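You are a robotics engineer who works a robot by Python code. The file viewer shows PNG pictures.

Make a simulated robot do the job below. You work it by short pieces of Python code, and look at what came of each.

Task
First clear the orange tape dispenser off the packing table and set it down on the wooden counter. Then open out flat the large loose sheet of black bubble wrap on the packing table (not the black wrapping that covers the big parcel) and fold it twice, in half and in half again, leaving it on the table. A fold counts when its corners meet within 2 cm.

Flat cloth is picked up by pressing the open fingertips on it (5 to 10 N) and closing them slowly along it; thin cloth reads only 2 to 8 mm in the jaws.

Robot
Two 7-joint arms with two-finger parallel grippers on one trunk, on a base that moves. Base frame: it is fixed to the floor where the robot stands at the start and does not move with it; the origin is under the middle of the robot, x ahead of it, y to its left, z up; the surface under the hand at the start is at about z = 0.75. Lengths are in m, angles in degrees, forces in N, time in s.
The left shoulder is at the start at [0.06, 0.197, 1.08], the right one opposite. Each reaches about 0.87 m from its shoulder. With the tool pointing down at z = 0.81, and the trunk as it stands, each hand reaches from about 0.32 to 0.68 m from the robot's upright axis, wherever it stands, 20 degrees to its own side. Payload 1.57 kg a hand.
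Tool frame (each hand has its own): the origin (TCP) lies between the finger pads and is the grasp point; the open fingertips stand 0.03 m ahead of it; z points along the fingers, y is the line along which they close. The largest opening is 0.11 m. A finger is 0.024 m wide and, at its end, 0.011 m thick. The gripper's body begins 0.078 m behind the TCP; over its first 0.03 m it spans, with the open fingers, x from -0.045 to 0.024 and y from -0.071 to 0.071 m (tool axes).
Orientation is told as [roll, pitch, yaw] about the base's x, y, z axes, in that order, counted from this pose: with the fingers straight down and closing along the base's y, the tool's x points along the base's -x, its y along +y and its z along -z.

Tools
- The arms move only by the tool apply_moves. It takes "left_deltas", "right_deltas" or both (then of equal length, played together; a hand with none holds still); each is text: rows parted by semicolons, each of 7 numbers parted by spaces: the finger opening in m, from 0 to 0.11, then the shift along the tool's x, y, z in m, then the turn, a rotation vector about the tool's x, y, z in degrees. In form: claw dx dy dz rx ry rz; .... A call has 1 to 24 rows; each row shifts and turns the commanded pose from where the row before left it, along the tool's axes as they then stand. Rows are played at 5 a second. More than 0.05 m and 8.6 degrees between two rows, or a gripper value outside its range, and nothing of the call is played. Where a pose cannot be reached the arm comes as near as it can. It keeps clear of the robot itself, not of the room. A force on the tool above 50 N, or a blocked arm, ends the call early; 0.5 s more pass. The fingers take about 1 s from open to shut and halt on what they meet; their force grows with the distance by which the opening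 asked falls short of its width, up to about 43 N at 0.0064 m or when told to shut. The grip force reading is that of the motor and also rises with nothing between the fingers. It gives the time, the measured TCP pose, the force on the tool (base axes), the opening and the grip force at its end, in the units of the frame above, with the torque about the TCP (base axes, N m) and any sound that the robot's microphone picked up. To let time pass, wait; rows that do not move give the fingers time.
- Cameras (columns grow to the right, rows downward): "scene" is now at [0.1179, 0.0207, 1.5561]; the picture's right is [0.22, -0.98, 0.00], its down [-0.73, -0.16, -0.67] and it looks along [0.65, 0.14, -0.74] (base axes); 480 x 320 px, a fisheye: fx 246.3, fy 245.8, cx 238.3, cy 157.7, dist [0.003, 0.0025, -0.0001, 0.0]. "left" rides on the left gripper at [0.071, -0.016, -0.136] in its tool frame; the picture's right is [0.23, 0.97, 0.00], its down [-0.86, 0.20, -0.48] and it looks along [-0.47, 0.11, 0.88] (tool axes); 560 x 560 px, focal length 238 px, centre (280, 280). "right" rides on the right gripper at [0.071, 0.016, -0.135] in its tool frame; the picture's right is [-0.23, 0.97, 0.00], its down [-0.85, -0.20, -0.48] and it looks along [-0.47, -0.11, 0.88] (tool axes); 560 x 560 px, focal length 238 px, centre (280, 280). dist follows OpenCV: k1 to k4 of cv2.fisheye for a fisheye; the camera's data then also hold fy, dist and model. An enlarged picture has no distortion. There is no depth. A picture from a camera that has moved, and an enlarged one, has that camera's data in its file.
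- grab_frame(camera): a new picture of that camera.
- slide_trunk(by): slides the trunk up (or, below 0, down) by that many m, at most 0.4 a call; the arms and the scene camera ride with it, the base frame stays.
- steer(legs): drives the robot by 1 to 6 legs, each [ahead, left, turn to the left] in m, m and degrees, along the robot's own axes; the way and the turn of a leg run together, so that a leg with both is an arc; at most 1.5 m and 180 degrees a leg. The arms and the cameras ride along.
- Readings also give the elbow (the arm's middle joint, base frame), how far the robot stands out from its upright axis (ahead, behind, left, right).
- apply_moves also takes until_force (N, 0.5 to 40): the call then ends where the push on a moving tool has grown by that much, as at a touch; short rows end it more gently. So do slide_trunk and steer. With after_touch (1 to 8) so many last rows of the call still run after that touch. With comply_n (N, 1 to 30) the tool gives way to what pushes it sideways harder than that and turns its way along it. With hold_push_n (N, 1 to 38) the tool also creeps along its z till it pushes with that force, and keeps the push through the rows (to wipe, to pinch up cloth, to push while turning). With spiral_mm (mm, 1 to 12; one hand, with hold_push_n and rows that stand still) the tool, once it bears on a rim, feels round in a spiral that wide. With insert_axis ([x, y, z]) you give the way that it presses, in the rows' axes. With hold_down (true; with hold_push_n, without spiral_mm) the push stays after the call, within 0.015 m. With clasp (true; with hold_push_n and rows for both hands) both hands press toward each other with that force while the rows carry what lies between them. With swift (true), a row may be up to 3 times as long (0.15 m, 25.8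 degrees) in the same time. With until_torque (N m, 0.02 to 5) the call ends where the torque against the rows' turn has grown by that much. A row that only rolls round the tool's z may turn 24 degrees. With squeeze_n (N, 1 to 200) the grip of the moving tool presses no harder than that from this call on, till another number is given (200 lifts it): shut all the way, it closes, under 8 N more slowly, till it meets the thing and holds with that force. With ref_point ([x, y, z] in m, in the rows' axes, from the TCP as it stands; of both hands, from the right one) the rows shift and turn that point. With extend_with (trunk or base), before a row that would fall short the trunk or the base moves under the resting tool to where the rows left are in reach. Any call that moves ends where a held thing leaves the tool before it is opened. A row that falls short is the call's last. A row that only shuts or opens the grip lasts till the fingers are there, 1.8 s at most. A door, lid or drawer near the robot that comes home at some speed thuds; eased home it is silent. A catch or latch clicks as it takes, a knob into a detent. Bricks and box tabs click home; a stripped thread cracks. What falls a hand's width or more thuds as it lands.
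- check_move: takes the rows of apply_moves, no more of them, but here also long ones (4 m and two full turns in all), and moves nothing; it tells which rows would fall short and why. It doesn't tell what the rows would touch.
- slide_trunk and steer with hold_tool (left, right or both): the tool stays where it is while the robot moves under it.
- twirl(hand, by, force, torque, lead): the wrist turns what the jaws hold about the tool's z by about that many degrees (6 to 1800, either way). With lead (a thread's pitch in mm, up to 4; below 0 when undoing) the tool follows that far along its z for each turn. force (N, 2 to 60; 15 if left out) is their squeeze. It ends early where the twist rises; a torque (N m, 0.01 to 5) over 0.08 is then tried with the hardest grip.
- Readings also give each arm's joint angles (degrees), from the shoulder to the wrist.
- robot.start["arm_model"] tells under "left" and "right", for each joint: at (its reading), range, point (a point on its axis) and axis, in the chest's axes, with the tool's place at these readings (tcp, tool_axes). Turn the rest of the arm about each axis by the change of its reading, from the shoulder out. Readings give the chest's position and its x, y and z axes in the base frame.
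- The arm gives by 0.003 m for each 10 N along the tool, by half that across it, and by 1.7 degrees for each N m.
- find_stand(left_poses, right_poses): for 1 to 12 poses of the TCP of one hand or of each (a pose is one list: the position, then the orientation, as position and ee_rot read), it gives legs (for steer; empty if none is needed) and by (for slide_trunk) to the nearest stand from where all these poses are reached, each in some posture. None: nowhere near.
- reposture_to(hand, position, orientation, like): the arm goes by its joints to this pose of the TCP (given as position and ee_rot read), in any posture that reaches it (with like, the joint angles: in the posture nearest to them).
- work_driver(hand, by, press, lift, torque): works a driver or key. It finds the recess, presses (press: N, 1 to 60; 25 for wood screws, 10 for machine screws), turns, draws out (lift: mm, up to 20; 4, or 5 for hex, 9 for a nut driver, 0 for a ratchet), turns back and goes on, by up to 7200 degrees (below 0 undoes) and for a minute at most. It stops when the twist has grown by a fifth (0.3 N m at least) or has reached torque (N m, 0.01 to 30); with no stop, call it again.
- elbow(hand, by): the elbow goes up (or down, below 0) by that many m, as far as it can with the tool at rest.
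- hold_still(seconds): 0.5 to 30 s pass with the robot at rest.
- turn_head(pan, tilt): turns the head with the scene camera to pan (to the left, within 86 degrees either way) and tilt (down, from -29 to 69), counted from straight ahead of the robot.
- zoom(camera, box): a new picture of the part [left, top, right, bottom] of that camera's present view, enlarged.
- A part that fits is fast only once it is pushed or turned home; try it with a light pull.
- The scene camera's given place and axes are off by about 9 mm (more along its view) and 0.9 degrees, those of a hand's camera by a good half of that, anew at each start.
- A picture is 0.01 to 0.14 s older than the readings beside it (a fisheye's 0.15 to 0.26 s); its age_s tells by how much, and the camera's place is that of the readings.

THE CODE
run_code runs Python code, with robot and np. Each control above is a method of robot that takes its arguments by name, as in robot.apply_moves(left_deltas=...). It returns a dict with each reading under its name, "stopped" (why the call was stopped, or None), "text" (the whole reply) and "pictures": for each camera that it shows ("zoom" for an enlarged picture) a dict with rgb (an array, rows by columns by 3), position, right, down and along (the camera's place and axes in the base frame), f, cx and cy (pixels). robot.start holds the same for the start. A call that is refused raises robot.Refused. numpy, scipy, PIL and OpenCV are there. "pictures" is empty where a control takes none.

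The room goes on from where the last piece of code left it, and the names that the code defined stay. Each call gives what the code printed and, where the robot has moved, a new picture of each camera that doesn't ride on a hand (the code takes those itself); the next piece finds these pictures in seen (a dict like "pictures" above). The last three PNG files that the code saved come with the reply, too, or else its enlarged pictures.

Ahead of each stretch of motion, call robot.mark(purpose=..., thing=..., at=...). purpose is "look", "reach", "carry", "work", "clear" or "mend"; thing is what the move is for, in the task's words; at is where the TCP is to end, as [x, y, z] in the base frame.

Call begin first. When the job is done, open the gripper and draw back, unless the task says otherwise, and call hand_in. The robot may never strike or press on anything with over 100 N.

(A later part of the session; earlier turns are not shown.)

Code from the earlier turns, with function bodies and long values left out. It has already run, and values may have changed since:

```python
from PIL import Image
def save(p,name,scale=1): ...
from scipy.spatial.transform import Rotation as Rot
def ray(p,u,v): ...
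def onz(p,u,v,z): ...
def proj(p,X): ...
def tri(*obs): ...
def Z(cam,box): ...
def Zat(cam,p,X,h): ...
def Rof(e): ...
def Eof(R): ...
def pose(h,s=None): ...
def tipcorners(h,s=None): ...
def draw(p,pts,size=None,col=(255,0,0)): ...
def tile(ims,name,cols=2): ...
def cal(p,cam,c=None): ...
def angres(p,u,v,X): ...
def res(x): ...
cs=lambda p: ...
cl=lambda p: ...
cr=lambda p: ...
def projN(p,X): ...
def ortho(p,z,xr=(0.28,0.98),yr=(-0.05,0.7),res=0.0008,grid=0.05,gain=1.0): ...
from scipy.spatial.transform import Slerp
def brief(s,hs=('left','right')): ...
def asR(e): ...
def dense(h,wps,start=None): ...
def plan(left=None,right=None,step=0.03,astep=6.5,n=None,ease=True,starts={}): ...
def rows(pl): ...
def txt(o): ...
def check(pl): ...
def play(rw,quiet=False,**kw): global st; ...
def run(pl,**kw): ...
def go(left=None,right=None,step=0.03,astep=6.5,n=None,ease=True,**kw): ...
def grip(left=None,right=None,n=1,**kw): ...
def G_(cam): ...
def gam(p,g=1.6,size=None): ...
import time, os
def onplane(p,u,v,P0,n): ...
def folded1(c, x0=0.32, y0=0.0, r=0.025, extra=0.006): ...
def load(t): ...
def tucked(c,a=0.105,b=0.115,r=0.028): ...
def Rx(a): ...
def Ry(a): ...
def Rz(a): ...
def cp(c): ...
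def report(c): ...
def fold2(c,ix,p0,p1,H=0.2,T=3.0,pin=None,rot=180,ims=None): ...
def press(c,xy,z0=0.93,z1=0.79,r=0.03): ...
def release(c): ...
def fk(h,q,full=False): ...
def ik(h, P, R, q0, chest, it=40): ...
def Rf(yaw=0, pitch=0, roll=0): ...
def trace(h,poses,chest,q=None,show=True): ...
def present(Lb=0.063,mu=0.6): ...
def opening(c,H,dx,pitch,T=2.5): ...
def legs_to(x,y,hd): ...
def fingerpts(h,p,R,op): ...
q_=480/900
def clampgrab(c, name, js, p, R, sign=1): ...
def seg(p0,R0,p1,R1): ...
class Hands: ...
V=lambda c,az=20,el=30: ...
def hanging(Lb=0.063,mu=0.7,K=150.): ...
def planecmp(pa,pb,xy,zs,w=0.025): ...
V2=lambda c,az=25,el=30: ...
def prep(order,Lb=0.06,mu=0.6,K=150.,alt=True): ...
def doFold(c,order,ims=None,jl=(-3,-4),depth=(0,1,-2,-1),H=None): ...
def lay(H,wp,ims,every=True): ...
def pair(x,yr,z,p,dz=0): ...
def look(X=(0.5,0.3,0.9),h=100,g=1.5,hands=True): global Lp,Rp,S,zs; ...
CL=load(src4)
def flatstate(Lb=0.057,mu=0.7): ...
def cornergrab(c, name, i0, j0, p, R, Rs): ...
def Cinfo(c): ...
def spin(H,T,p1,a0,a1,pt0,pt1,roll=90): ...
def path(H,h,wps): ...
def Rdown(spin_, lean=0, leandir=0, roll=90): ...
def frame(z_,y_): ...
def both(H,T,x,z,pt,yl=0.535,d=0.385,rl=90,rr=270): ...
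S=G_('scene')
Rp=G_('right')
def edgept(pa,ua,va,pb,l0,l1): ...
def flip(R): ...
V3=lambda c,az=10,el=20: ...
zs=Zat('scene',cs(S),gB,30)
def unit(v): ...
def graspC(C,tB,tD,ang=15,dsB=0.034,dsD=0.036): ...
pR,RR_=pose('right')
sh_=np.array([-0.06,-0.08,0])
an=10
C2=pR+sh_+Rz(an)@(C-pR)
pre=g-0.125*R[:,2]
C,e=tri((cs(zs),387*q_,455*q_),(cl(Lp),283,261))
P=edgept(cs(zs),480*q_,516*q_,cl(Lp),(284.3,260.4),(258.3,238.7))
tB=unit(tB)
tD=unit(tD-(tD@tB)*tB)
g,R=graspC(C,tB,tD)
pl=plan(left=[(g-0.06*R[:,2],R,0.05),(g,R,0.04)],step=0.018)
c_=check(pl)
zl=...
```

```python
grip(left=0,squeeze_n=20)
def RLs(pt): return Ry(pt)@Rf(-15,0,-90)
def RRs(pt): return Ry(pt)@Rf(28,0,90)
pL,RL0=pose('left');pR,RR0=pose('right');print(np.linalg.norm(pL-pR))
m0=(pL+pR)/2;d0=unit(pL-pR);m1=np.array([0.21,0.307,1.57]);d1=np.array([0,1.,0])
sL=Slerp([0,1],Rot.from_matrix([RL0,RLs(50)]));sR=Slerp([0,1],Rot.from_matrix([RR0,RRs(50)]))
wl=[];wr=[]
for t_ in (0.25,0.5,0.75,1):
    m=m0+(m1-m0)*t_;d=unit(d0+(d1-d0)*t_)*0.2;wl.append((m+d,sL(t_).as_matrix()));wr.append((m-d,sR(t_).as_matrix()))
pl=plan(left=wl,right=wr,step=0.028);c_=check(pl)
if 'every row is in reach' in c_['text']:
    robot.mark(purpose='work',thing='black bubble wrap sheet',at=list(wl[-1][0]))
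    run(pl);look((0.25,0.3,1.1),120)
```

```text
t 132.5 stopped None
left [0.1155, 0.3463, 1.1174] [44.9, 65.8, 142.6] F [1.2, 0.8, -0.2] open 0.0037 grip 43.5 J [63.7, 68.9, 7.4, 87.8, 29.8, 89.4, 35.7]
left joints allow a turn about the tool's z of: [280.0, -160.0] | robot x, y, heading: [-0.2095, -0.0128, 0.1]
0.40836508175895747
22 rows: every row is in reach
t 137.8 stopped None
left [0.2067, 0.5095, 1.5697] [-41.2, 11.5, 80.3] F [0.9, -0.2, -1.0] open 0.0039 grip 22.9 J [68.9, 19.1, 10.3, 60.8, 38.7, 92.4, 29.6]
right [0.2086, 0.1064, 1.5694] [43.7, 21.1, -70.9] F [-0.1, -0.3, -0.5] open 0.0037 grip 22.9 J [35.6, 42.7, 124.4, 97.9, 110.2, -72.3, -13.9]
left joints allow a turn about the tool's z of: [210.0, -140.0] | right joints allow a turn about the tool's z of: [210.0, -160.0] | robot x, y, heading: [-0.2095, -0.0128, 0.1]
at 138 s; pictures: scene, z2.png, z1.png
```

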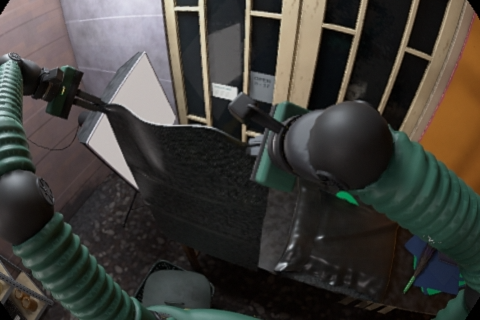

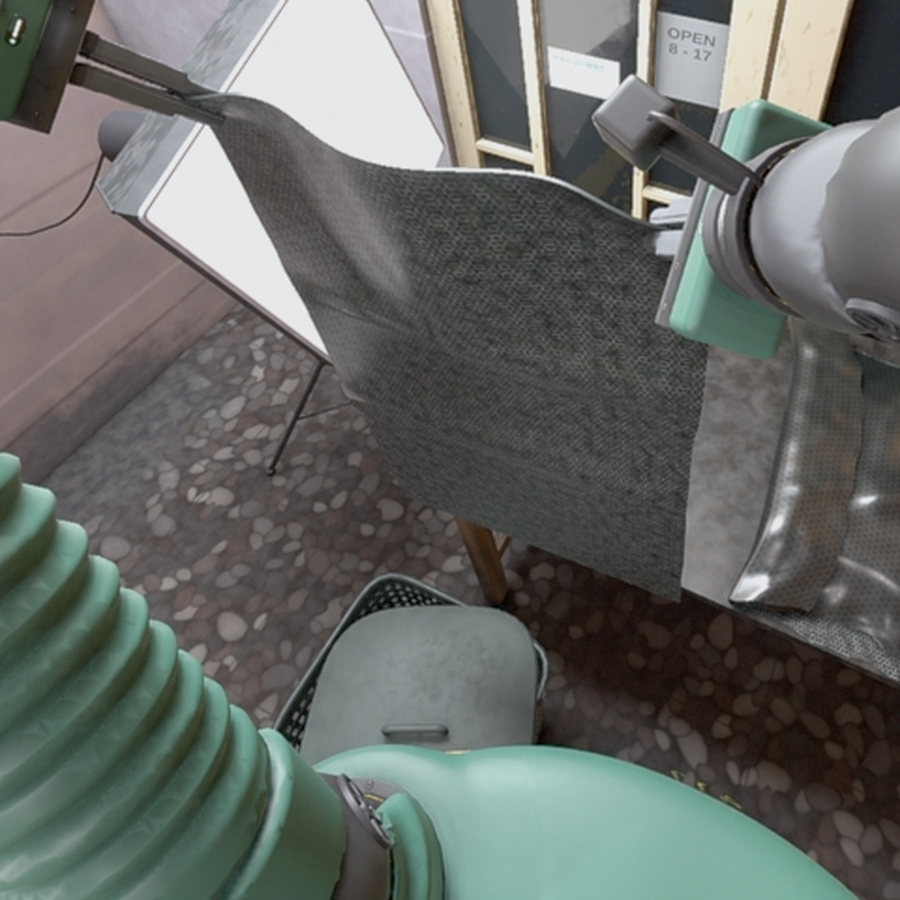

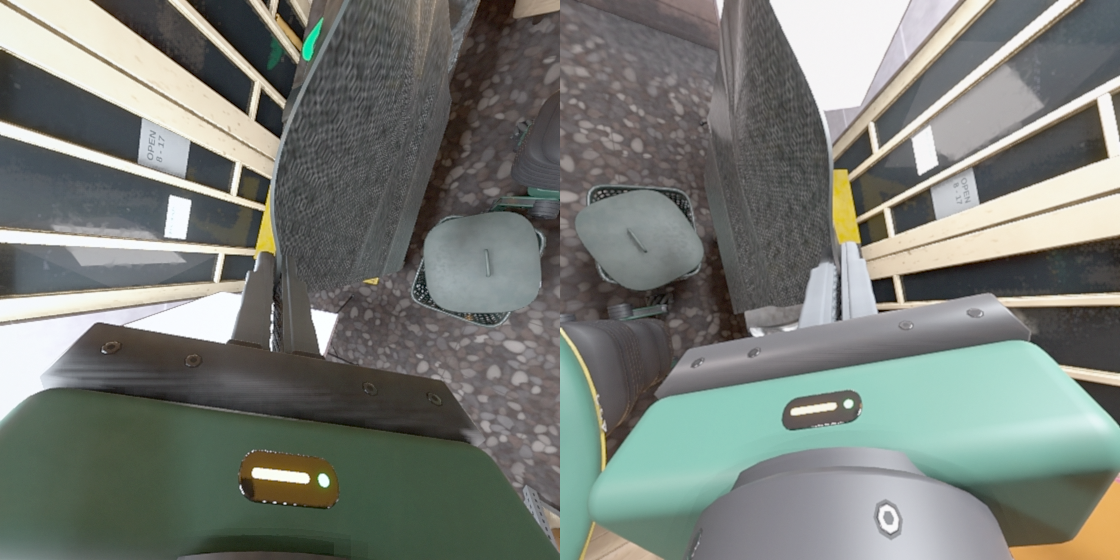

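```python
zl=Z('left',[220,190,360,330]);zr=Z('right',[200,190,340,330]);zl2=Z('left',[340,70,540,290]);zr2=Z('right',[100,140,300,340])
z3=Zat('scene',cs(S),pose('left')[0],30);z4=Zat('scene',cs(S),[0.24,0.3,0.8],55)
tile([gam(p,1.6,500) for p in (zl,zr,z3,zl2,zr2,z4)],'z1.png',3)
print('A',tri((cs(zs),681*q_,601*q_),(cr(Rp),173,312),(cl(Lp),450,102)))
```

```text
A (array([0.2422, 0.0658, 0.8975]), [0.0121, 0.0103, 0.0112])
at 138 s; pictures: z1.png
```

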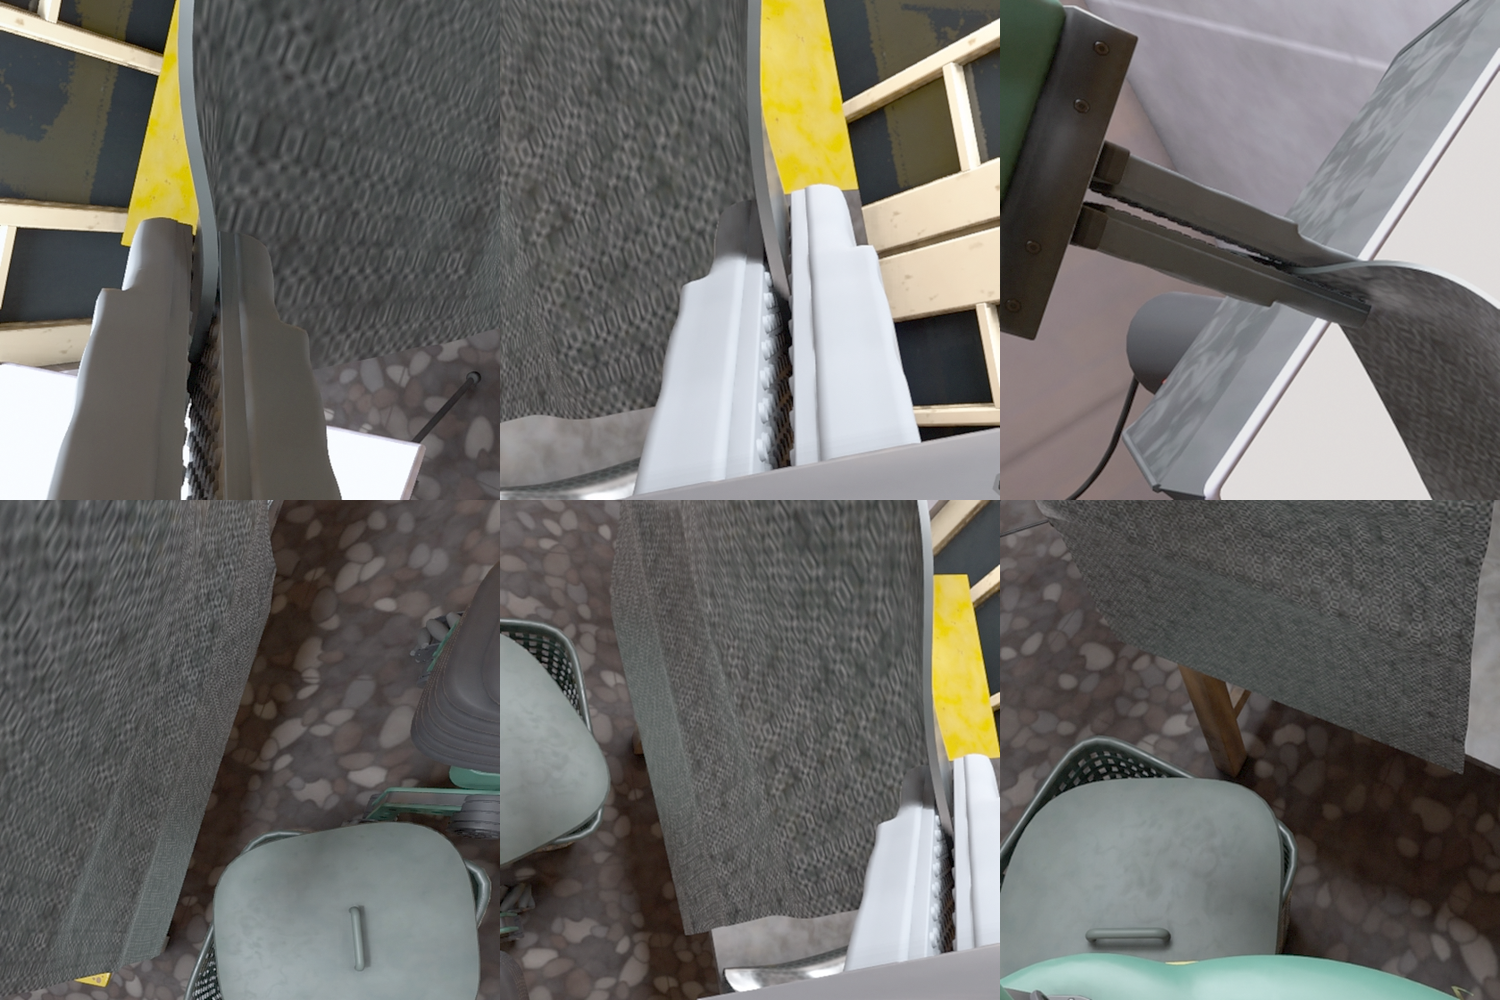

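```python
a5=480/500;b5=560/500
Aq=tri((cs(z4),463*a5,274*a5),(cr(zr2),185*b5,434*b5));print(Aq)
print(tri((cs(z4),112*a5,138*a5),(cl(zl2),162*b5,452*b5)))
for x_ in (0.22,0.235,0.25): print(x_,onplane(cs(z4),463*a5,274*a5,[x_,0,0],np.array([1.,0,0])),onplane(cs(z4),112*a5,138*a5,[x_,0,0],np.array([1.,0,0])),onplane(cs(z4),290*a5,203*a5,[x_,0,0],np.array([1.,0,0])))
gam(Zat('scene',cs(S),[0.24,0.53,0.82],22),2,700).save('z1.png')
```

```text
(array([0.26  , 0.0654, 0.8014]), [0.0014, 0.0014])
(array([0.2384, 0.5163, 0.8357]), [0.0025, 0.0025])
0.22 [0.22   0.0602 0.9234] [0.22   0.4934 0.8858] [0.22   0.2573 0.9179]
0.235 [0.235  0.0616 0.8783] [0.235  0.5157 0.8389] [0.235  0.2683 0.8725]
0.25 [0.25   0.0631 0.8332] [0.25   0.5379 0.792 ] [0.25   0.2792 0.8272]
at 138 s; pictures: z1.png
```

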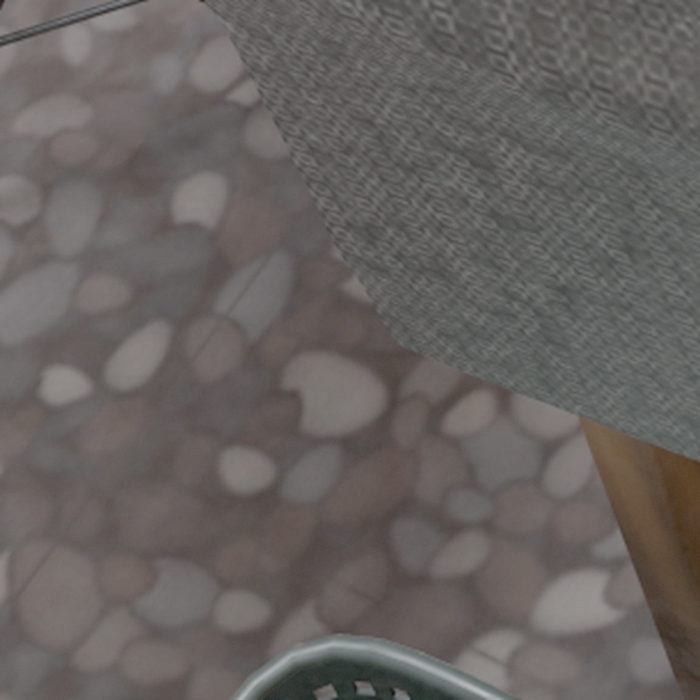

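```python
def hang2(mu,Lb=0.056):
    c=CL.Cloth(Lb=Lb,L=0.79,nv=26,W=0.455,mu=mu,mus=mu);u,v=c.UV.T
    c.X=np.c_[np.full(c.N,0.235),0.08+u,1.585-v]
    pR=np.array([0.235,0.102,1.575]);pL=np.array([0.235,0.509,1.578])
    cornergrab(c,'R',0,0,pR,RRs(90),RRs(90).T@np.array([[0,1,0],[0,0,-1],[-1,0,0.]]).T);cornergrab(c,'L',c.nu,0,pL,RLs(90),RLs(90).T@np.array([[0,1,0],[0,0,-1],[-1,0,0.]]).T)
    H=Hands(c,L=(pL,RLs(90)),R=(pR,RRs(90)));bo(H,0.5,0.21,1.57,50);c.run(0.6);return H
def bo(H,T,x,z,pt): H.to(T,L=([x,0.509,z],RLs(pt)),R=([x,0.104,z],RRs(pt)))
Hg=hang2(0.7);print(Hg.c.corners())
ims=[];t0=time.time();V4=lambda c:c.view(90,0,250,c=(0.45,0.3,1.05),sc=0.95)
def over(c): return c.X[c.I[7,-1]].round(3)[[0,2]]
for mu in (0.4,1.0):
  for z0 in (1.49,):
    H=Hg.cp();H.c.mu=H.c.mus=mu;o=[]
    for T,x_,z_,pt in [(0.5,0.23,z0,50),(0.8,0.37,z0-0.01,45),(0.8,0.47,1.40,40),(0.8,0.56,1.25,30),(0.7,0.55,1.07,30),(0.8,0.40,0.88,25),(0.8,0.27,0.785,15)]:
        bo(H,T,x_,z_,pt);o.append(over(H.c));ims.append(V4(H.c))
    print(mu,z0,o)
print(time.time()-t0);tile(ims,'z1.png',7)
```

```text
[[0.207  0.0945 1.5735]
 [0.2505 0.0783 0.7874]
 [0.2077 0.5211 1.5728]
 [0.2446 0.5325 0.7854]]
0.4 1.49 [array([0.235, 0.706]), array([0.306, 0.701]), array([0.267, 0.718]), array([0.262, 0.728]), array([0.261, 0.728]), array([0.261, 0.728]), array([0.261, 0.729])]
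1.0 1.49 [array([0.235, 0.706]), array([0.306, 0.701]), array([0.267, 0.717]), array([0.262, 0.727]), array([0.261, 0.728]), array([0.261, 0.728]), array([0.261, 0.729])]
21.76542067527771
at 138 s; pictures: z1.png
```

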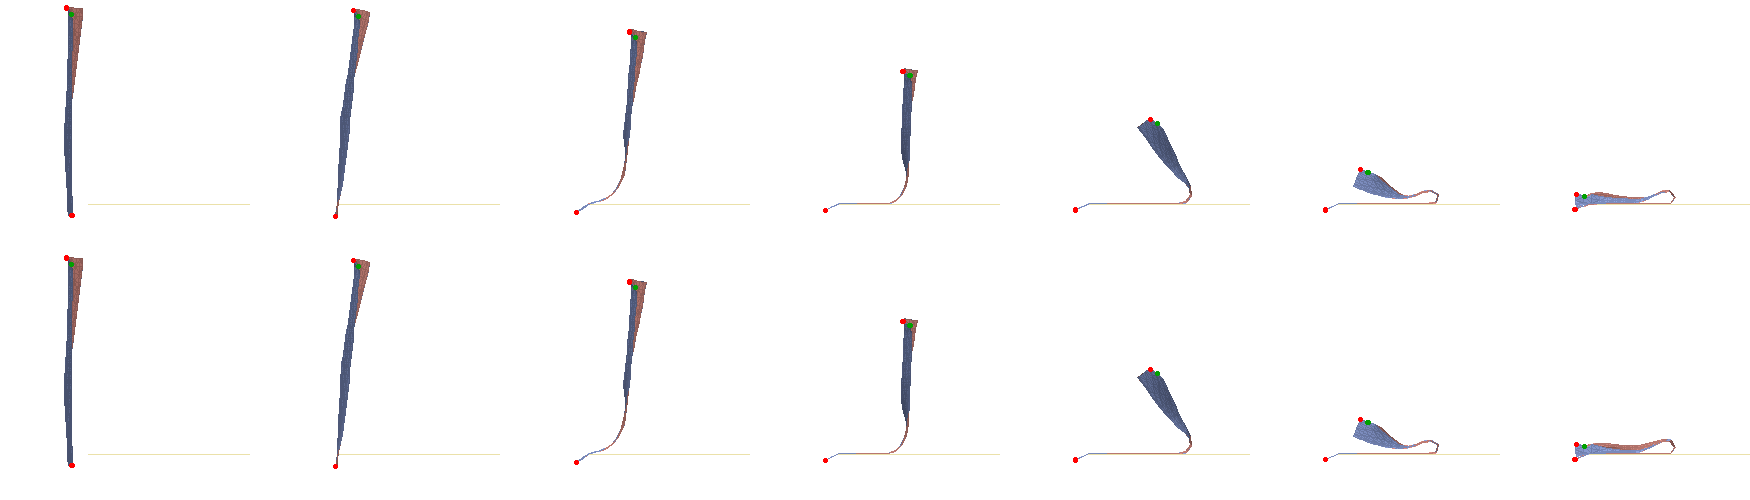

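```python
robot.mark(purpose='work',thing='black bubble wrap sheet',at=[0.47,0.497,1.40])
st=robot.slide_trunk(by=-0.095);brief(st)
def W2h(x,z,pt,yl=0.497,d=0.404,dx=0.0): return ([x+dx,yl,z],RLs(pt)),([x-dx,yl-d,z],RRs(pt))
def plan2(wp,**k): 
    w=[W2h(*a) for a in wp];return plan(left=[a[0] for a in w],right=[a[1] for a in w],**k)
c_=check(plan2([(0.37,1.465,40),(0.46,1.40,30),(0.54,1.25,18)]))
pl=plan2([(0.37,1.465,40),(0.46,1.40,30)],step=0.02)
if 'every row is in reach' in c_['text']:
    run(pl);look((0.33,0.3,0.85),75,hands=False)
```

```text
t 139.9 stopped None
left [0.2066, 0.5079, 1.4762] [-40.9, 11.1, 80.4] F [-0.3, -0.4, 0.5] open 0.0039 grip 22.7 J [70.5, 19.0, 13.0, 60.8, 37.4, 92.0, 30.1]
right [0.2088, 0.1073, 1.4755] [43.7, 21.3, -70.8] F [0.1, -0.2, -0.6] open 0.0037 grip 22.9 J [35.4, 43.0, 124.5, 97.8, 109.9, -72.6, -13.9]
robot x, y, heading: [-0.2095, -0.0128, 0.1]
18 rows: every row is in reach
t 143.9 stopped None
left [0.459, 0.498, 1.4015] [-61.0, 7.3, 76.7] F [-0.4, -0.3, 0.6] open 0.0039 grip 22.5 J [51.1, 44.2, 19.7, 47.0, 42.3, 59.4, 27.9]
right [0.4609, 0.0917, 1.3993] [63.0, 13.4, -65.3] F [0.3, -0.1, 0.2] open 0.0037 grip 22.6 J [24.2, 58.2, 94.9, 83.7, 79.8, -45.5, -28.0]
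left joints allow a turn about the tool's z of: [220.0, -150.0] | right joints allow a turn about the tool's z of: [220.0, -140.0] | robot x, y, heading: [-0.2095, -0.0128, 0.1]
at 144 s; pictures: scene, z2.png
```

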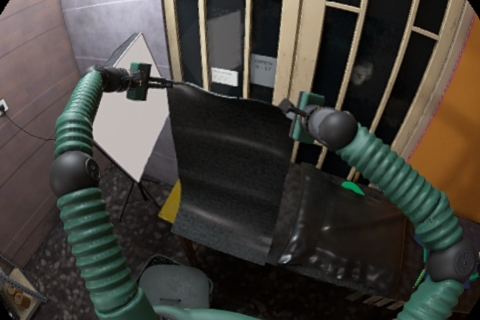

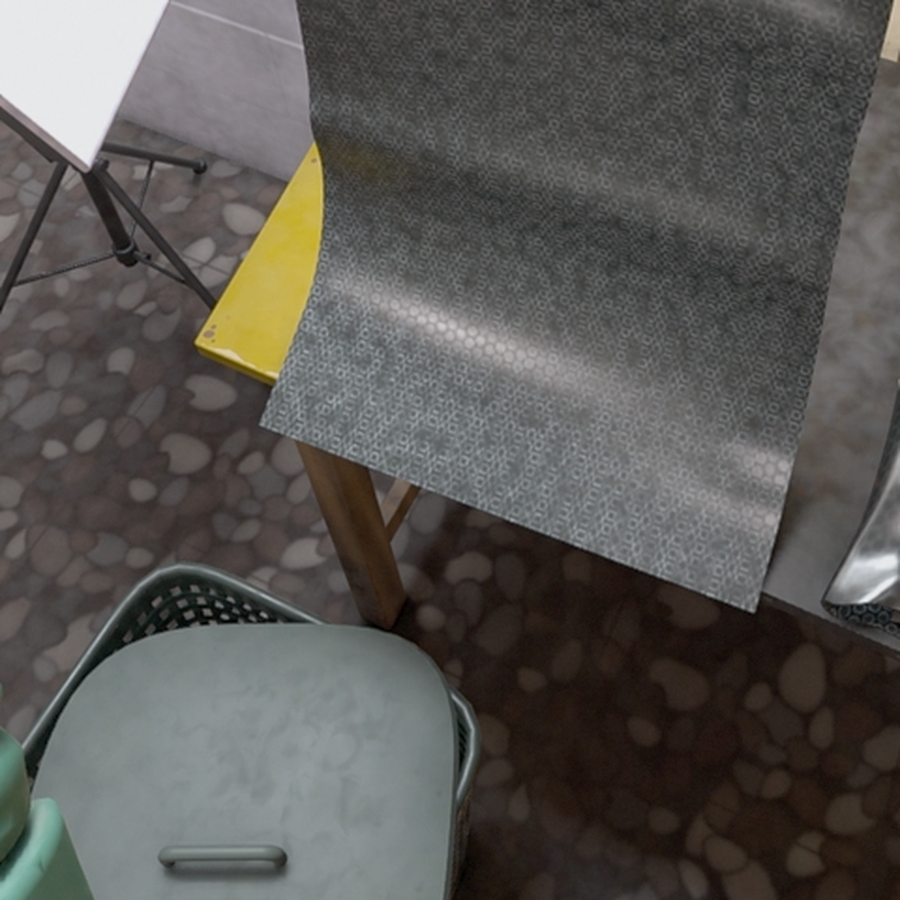

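```python
Lp=G_('left');Rp=G_('right')
for nm,(u,v) in dict(D=(260,425),A=(755,613),tcorner=(195,343),tl=(277,378),tr=(763,592)).items(): print(nm,[onz(cs(zs),u*q_,v*q_,z_)[:2] for z_ in (0.752,0.74,0.725)])
tile([gam(Lp,1.6,560),gam(Rp,1.6,560)],'z1.png')
```

```text
D [array([0.2698, 0.4968]), array([0.274 , 0.5023]), array([0.2793, 0.5092])]
A [array([0.282 , 0.0458]), array([0.2864, 0.0459]), array([0.2919, 0.0462])]
tcorner [array([0.316 , 0.5974]), array([0.3208, 0.6041]), array([0.3268, 0.6125])]
tl [array([0.3142, 0.508 ]), array([0.319 , 0.5136]), array([0.3249, 0.5207])]
tr [array([0.2999, 0.0446]), array([0.3045, 0.0448]), array([0.3102, 0.045 ])]
at 144 s; pictures: z1.png
```

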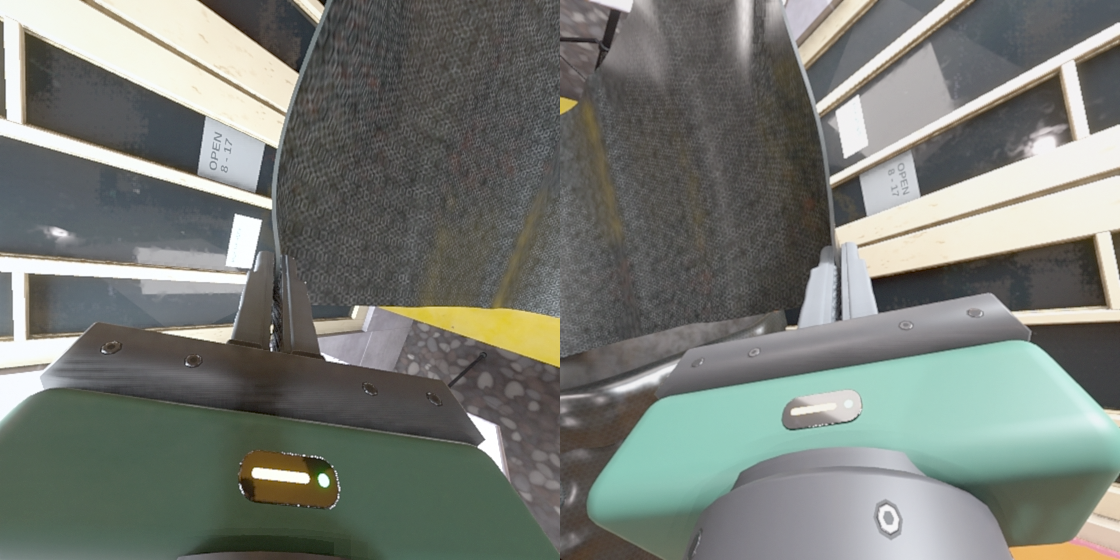

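```python
robot.mark(purpose='work',thing='black bubble wrap sheet',at=[0.33,0.48,0.82])
pl=plan2([(0.495,1.33,24,0.492),(0.54,1.24,18,0.485)],step=0.022);c_=check(pl)
assert 'every row is in reach' in c_['text']
run(pl,quiet=True)
st=robot.slide_trunk(by=-0.17);brief(st)
pl=plan2([(0.48,0.96,22,0.48),(0.39,0.87,20,0.478),(0.33,0.82,15,0.476)],step=0.022);c_=check(pl)
c2=check(plan2([(0.48,0.96,22,0.48),(0.39,0.87,20,0.478),(0.33,0.82,15,0.476),(0.28,0.77,8,0.474),(0.21,0.77,8,0.474)]))
look((0.42,0.3,0.85),85,hands=False)
```

```text
10 rows: every row is in reach
t 150.4 stopped None
left [0.5406, 0.4862, 1.0693] [-72.6, 4.6, 75.9] F [0.2, -0.3, 0.0] open 0.0039 grip 22.6 J [52.6, 65.0, 35.1, 53.1, 53.8, 37.1, -5.5]
right [0.541, 0.0827, 1.0718] [74.1, 8.1, -63.1] F [-0.1, -0.4, -0.3] open 0.0037 grip 22.9 J [21.1, 80.9, 83.7, 82.6, 31.1, -32.8, -7.0]
robot x, y, heading: [-0.2095, -0.0128, 0.1]
19 rows: every row is in reach
19 rows: every row is in reach
at 150 s; pictures: scene, z2.png
```

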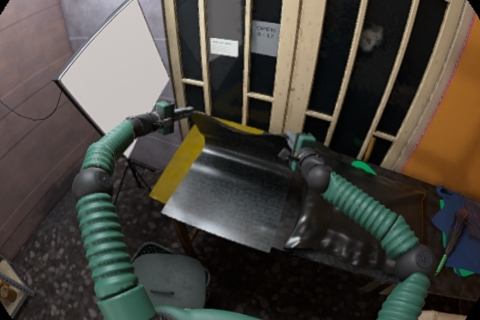

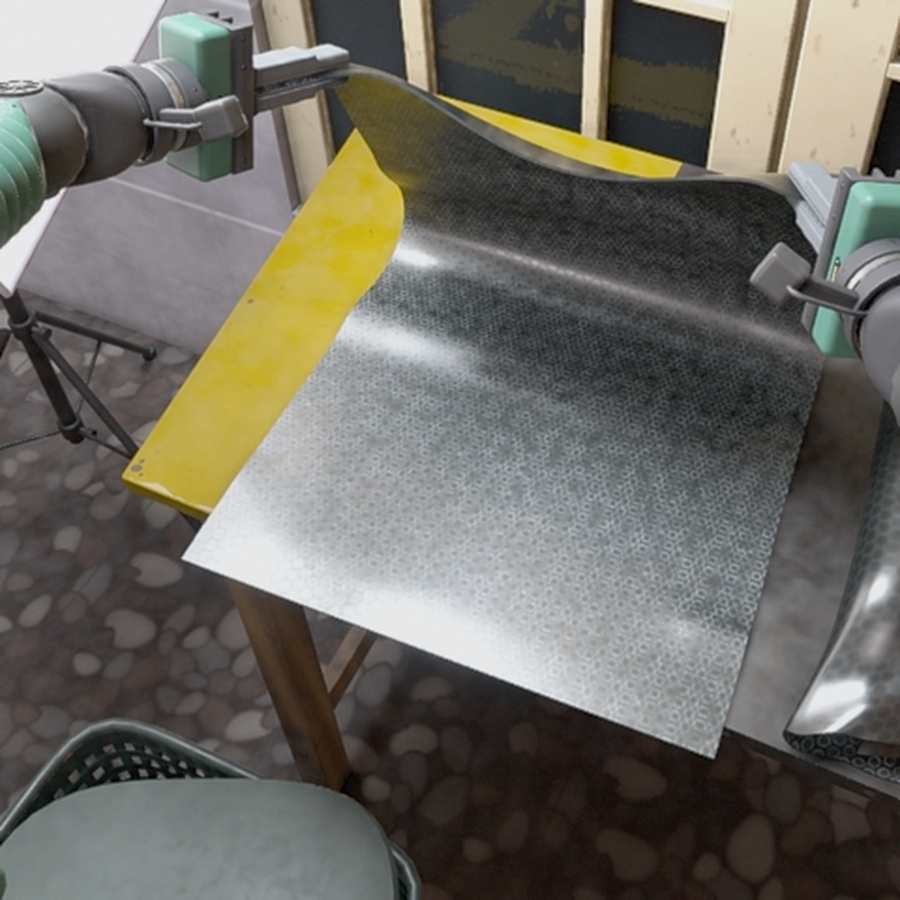

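```python
zD=Zat('scene',cs(S),[0.275,0.5,0.75],20);zA=Zat('scene',cs(S),[0.28,0.045,0.75],20)
for nm,(u,v) in dict(D=(182,558),A=(715,758),tcorner=(122,476),tl=(209,514),tr=(722,727),l1=(300,378),l2=(355,305),r1=(780,505),r2=(815,390)).items(): print(nm,[onz(cs(zs),u*q_,v*q_,z_)[:2] for z_ in (0.752,0.74)])
```

```text
D [array([0.2679, 0.5012]), array([0.2729, 0.5078])]
A [array([0.275 , 0.0418]), array([0.2802, 0.042 ])]
tcorner [array([0.3171, 0.5979]), array([0.3228, 0.6059])]
tl [array([0.3128, 0.5049]), array([0.3185, 0.5116])]
tr [array([0.2994, 0.0435]), array([0.3049, 0.0437])]
l1 [array([0.4742, 0.5114]), array([0.4822, 0.5182])]
l2 [array([0.5784, 0.5097]), array([0.5879, 0.5165])]
r1 [array([0.5085, 0.0519]), array([0.517 , 0.0522])]
r2 [array([0.6474, 0.053 ]), array([0.6579, 0.0533])]
at 150 s; pictures: 253_zoom.png, 254_zoom.png
```

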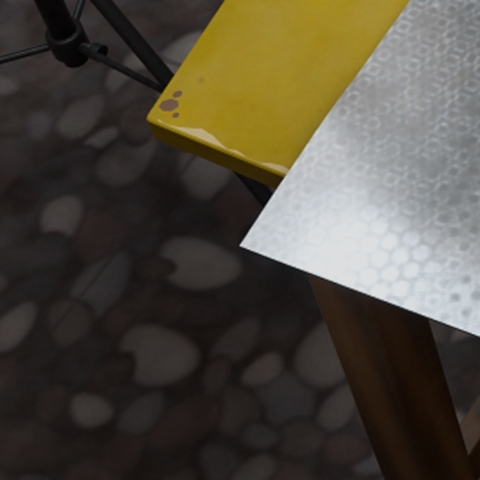

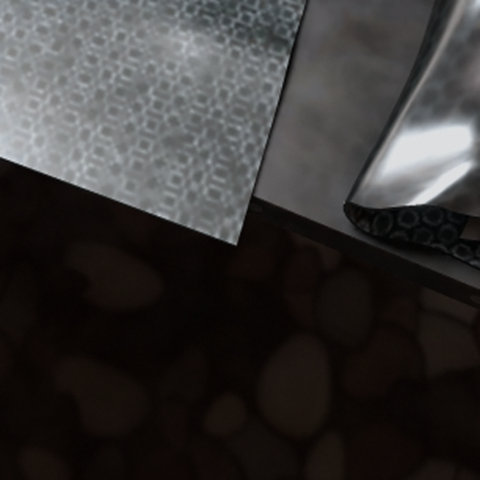

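```python
pl=plan2([(0.47,0.96,22,0.482,0.406),(0.37,0.86,18,0.479,0.409,-0.003),(0.287,0.80,10,0.477,0.411,-0.004)],step=0.022);c_=check(pl)
assert 'every row is in reach' in c_['text']
robot.mark(purpose='work',thing='black bubble wrap sheet',at=[0.277,0.477,0.772])
run(pl)
look((0.45,0.28,0.78),85)
zD=Zat('scene',cs(S),[0.28,0.49,0.77],20);zA=Zat('scene',cs(S),[0.285,0.055,0.77],20);tile([gam(zD,1.5,600),gam(zA,1.5,600)],'z3.png')
```

```text
21 rows: every row is in reach
t 156.2 stopped None
left [0.2826, 0.4757, 0.7988] [-80.3, 2.7, 75.4] F [-0.2, 0.5, 0.7] open 0.0039 grip 22.5 J [97.0, 94.2, 44.4, 90.9, 56.0, 38.4, -68.3]
right [0.2903, 0.0669, 0.8005] [81.0, 4.8, -62.2] F [-0.1, 1.5, 0.7] open 0.0037 grip 23.2 J [37.0, 118.6, 52.9, 116.1, -40.6, -65.3, 17.8]
left joints allow a turn about the tool's z of: [170.0, -250.0] | right joints allow a turn about the tool's z of: [0.0, -220.0] | robot x, y, heading: [-0.2095, -0.0128, 0.1]
at 156 s; pictures: scene, z2.png, z1.png, z3.png
```

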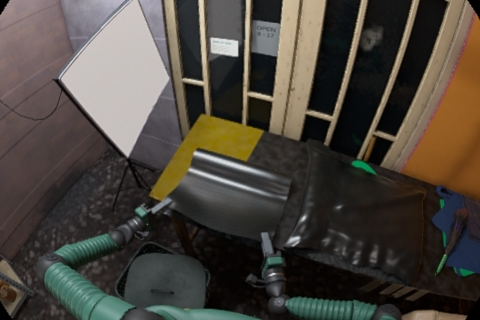

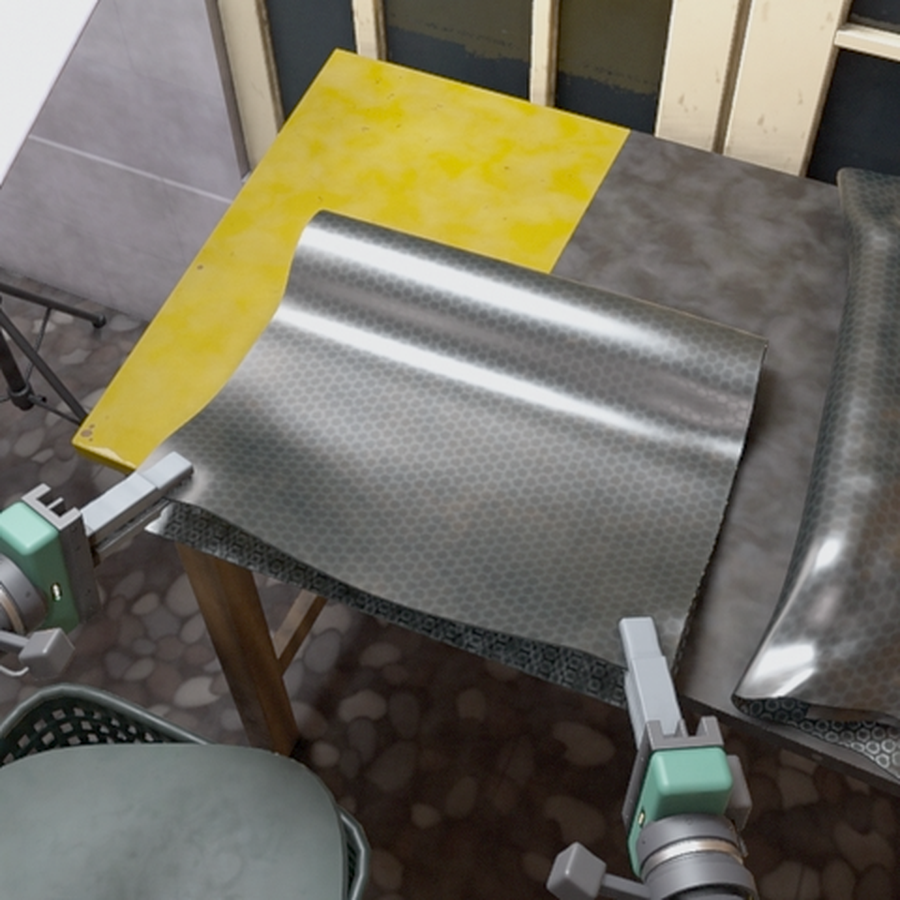

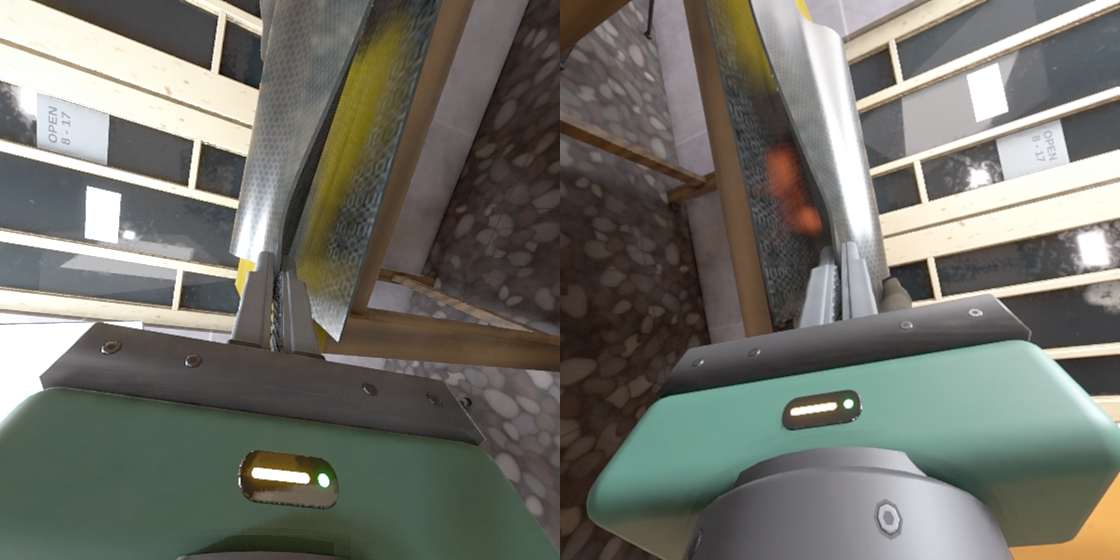

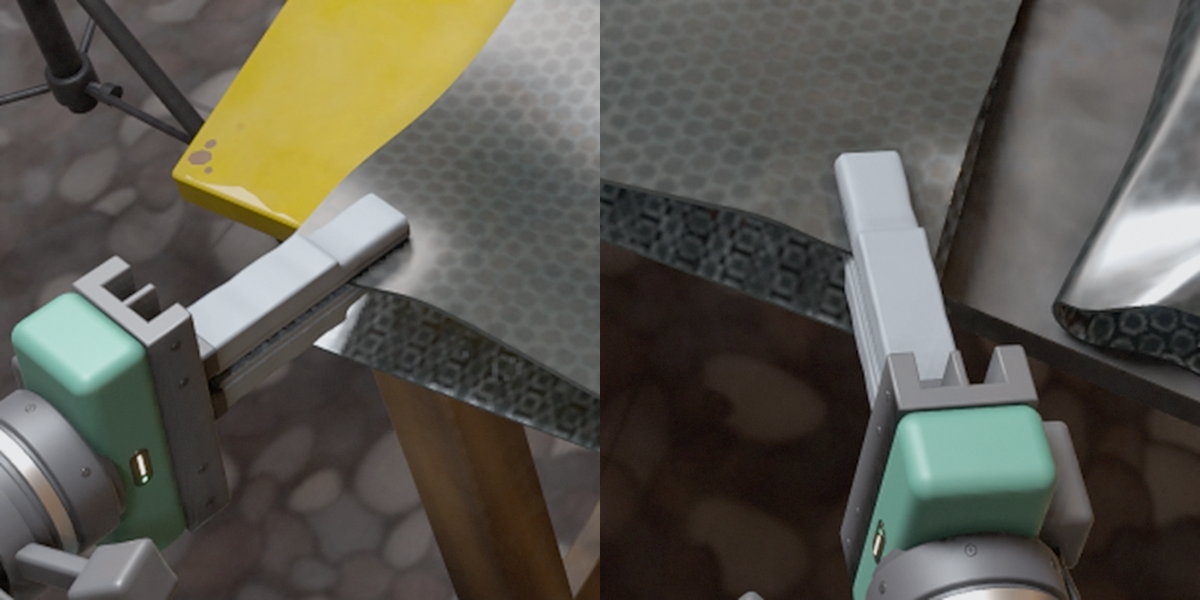

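```python
a6=480/600
def line_x(p1,p2,p3,p4):
    A_=np.c_[(p2-p1)[:2],-(p4-p3)[:2]];t=np.linalg.solve(A_,(p3-p1)[:2]);return p1+(p2-p1)*t[0]
f=lambda p,u,v,z_:onz(cs(p),u*a6,v*a6,z_)
Ct=line_x(f(zD,352,283,.80),f(zD,410,295,.797),f(zD,300,228,.795),f(zD,340,186,.79));print('C',Ct,Ct-pose('left')[0])
Bt=line_x(f(zA,250,250,.801),f(zA,200,229,.80),f(zA,343,245,.799),f(zA,360,185,.794));print('B',Bt,Bt-pose('right')[0])
print('D',tri((cs(zD),313*a6,344*a6),(cl(Lp),337,343)))
print('A',line_x(f(zA,30,262,.751),f(zA,250,329,.751),f(zA,346,290,.752),f(zA,385,150,.752)))
print('table corner',f(zD,173,176,0.75))
# compare my own fingertips
draw(cs(zD),list(tipcorners('left').values()),600).save('z1.png');draw(cs(zA),list(tipcorners('right').values()),600).save('z2.png')
tile([Image.open('z1.png'),Image.open('z2.png')],'z1.png');os.remove('z2.png')
```

```text
C [0.2675 0.5026 0.8049] [-0.0151  0.0269  0.0061]
B [0.2796 0.0448 0.8026] [-0.0107 -0.0221  0.0021]
D (array([0.2671, 0.4959, 0.7518]), [0.0065, 0.0065])
A [0.2776 0.0395 0.751 ]
table corner [0.3169 0.5979 0.75  ]
at 156 s; pictures: z1.png
```

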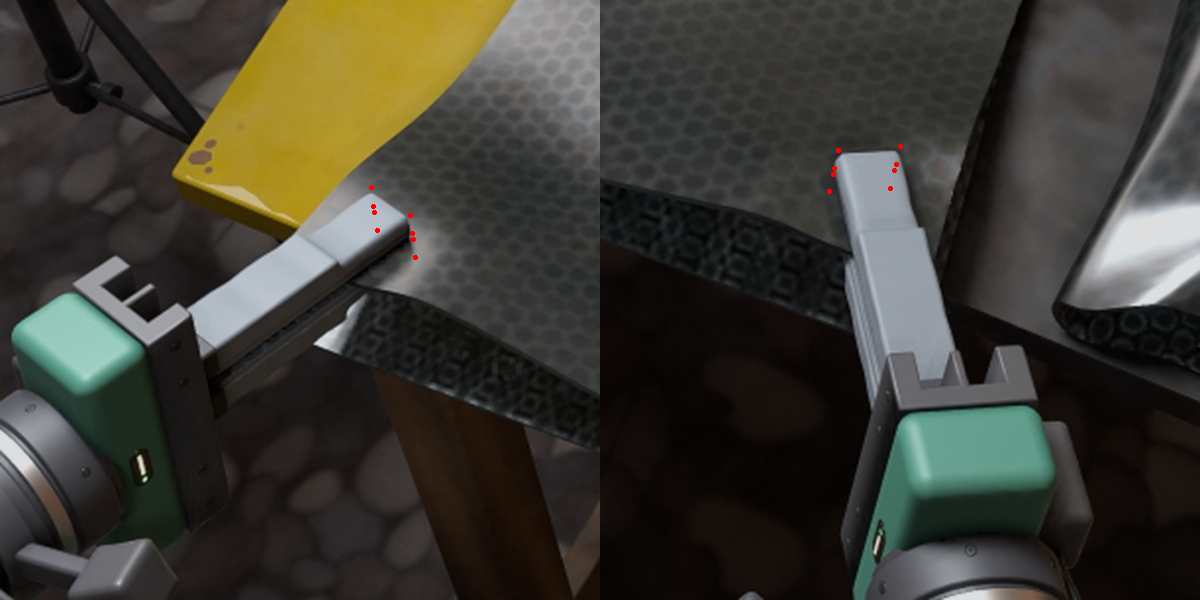

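```python
tl_=np.array([0.2805,0.478,0.778]);tr_=np.array([0.2875,0.0638,0.778])
go(left=[(tl_,RLs(7))],right=[(tr_,RRs(7))],step=0.008,quiet=True)
robot.mark(purpose='clear',thing='black bubble wrap sheet',at=[0.22,0.47,0.775])
grip(left=0.014,right=0.014,quiet=True)
pl=plan(left=[(tl_+[-0.035,0.006,0.0],None,0.018),(tl_+[-0.065,0.0,-0.003],Rf(-5,8,-90),0.03)],right=[(tr_+[-0.035,-0.012,0.0],None,0.018),(tr_+[-0.06,-0.03,0.003],None,0.03)],step=0.012)
c_=check(pl)
assert 'every row is in reach' in c_['text']
run(pl)
look((0.45,0.28,0.78),85)
zD=Zat('scene',cs(S),[0.28,0.49,0.76],20);zA=Zat('scene',cs(S),[0.285,0.055,0.76],20);tile([gam(zD,1.5,600),gam(zA,1.5,600)],'z3.png')
```

```text
7 rows: every row is in reach
t 161.0 stopped None
left [0.2152, 0.4775, 0.7735] [-81.9, -0.1, 85.1] F [0.5, 0.6, 0.2] open 0.0299 grip 0.0 J [112.6, 101.2, 42.8, 99.7, 59.3, 34.7, -86.0]
right [0.2283, 0.0343, 0.7823] [84.0, 3.1, -62.5] F [0.0, -0.6, -0.3] open 0.0299 grip 0.1 J [35.0, 115.4, 38.0, 120.2, -50.5, -80.2, 26.2]
left joints allow a turn about the tool's z of: [130.0, -260.0] | right joints allow a turn about the tool's z of: [100.0, -220.0] | robot x, y, heading: [-0.2095, -0.0128, 0.1]
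at 161 s; pictures: scene, z2.png, z1.png, z3.png
```

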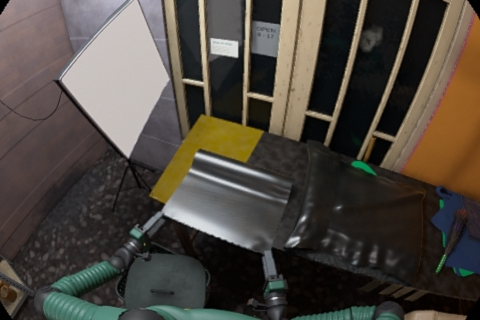

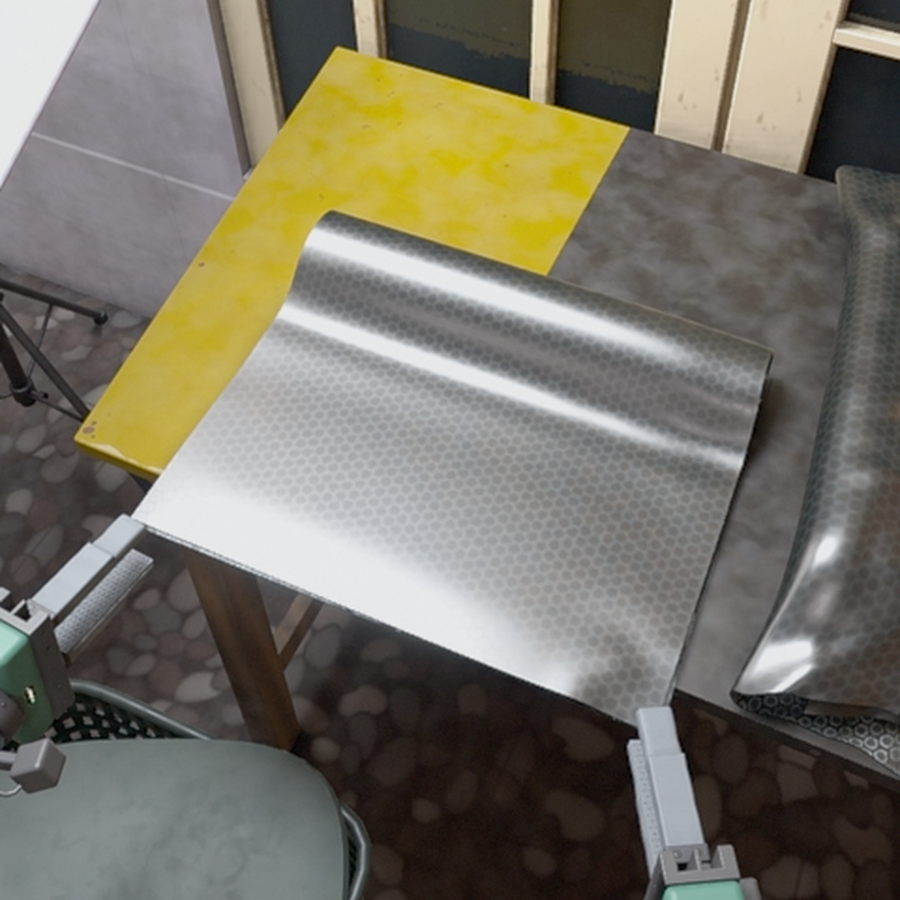

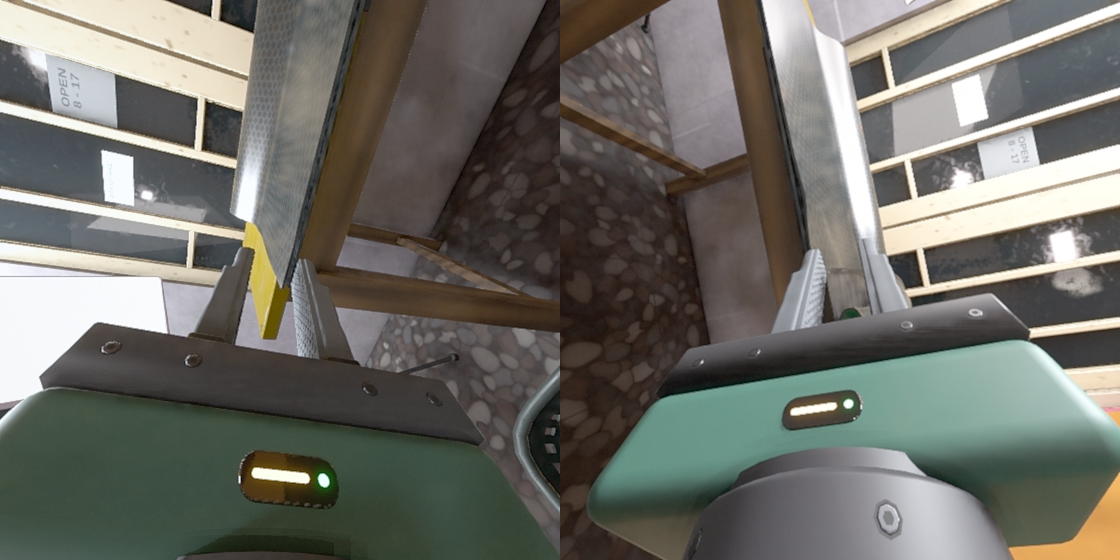

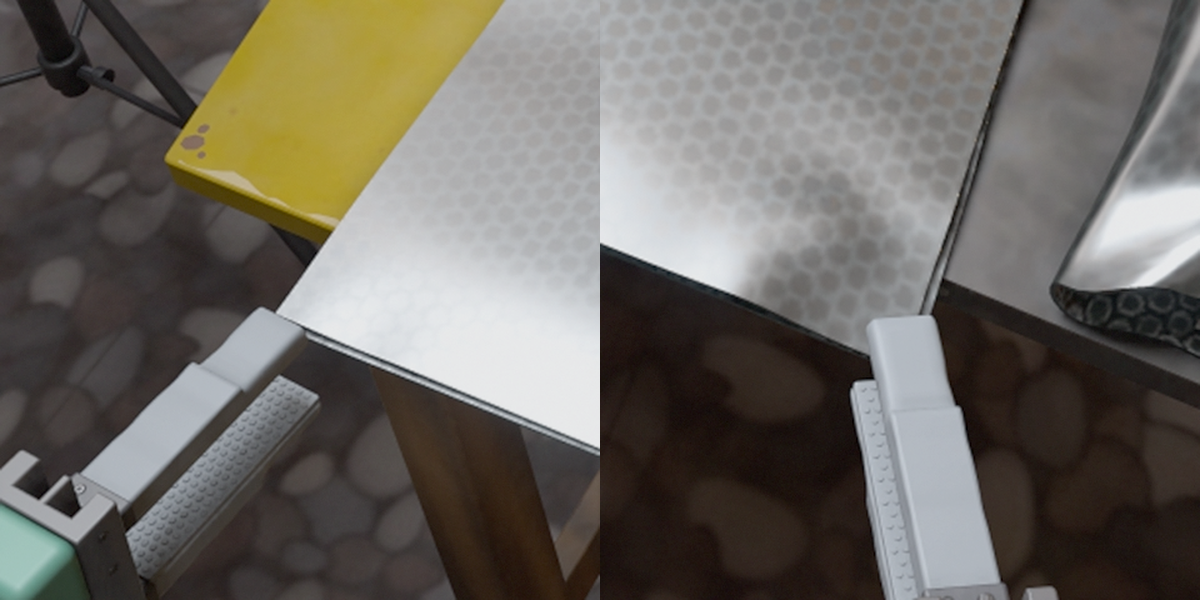

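```python
zl=Z('left',[235,215,335,315]);zr=Z('right',[200,215,310,325]);zl2=Z('left',[200,60,380,240]);zr2=Z('right',[180,0,340,160])
tile([gam(p,1.5,560) for p in (zl,zr,zl2,zr2)],'z1.png')
print('C',f(zD,276,314,0.753),'near',f(zD,600,449,0.753),f(zD,600,456,0.749))
print('B',line_x(f(zA,0,243,.757),f(zA,268,353,.755),f(zA,321,313,.756),f(zA,380,130,.757)),'A side',f(zA,334,313,.752))
for u,v in [(325,211),(773,354),(550,274)]: print([onz(cs(zs),u*q_,v*q_,z_) for z_ in (0.79,0.81)])
```

```text
C [0.2679 0.5037 0.753 ] near [0.265  0.3446 0.753 ] [0.2639 0.3445 0.749 ]
B [0.2607 0.044  0.7547] A side [0.2862 0.0392 0.752 ]
[array([0.6276, 0.5091, 0.79  ]), array([0.6098, 0.4972, 0.81  ])]
[array([0.617, 0.042, 0.79 ]), array([0.5995, 0.0417, 0.81  ])]
[array([0.633 , 0.2655, 0.79  ]), array([0.615 , 0.2597, 0.81  ])]
at 161 s; pictures: z1.png
```

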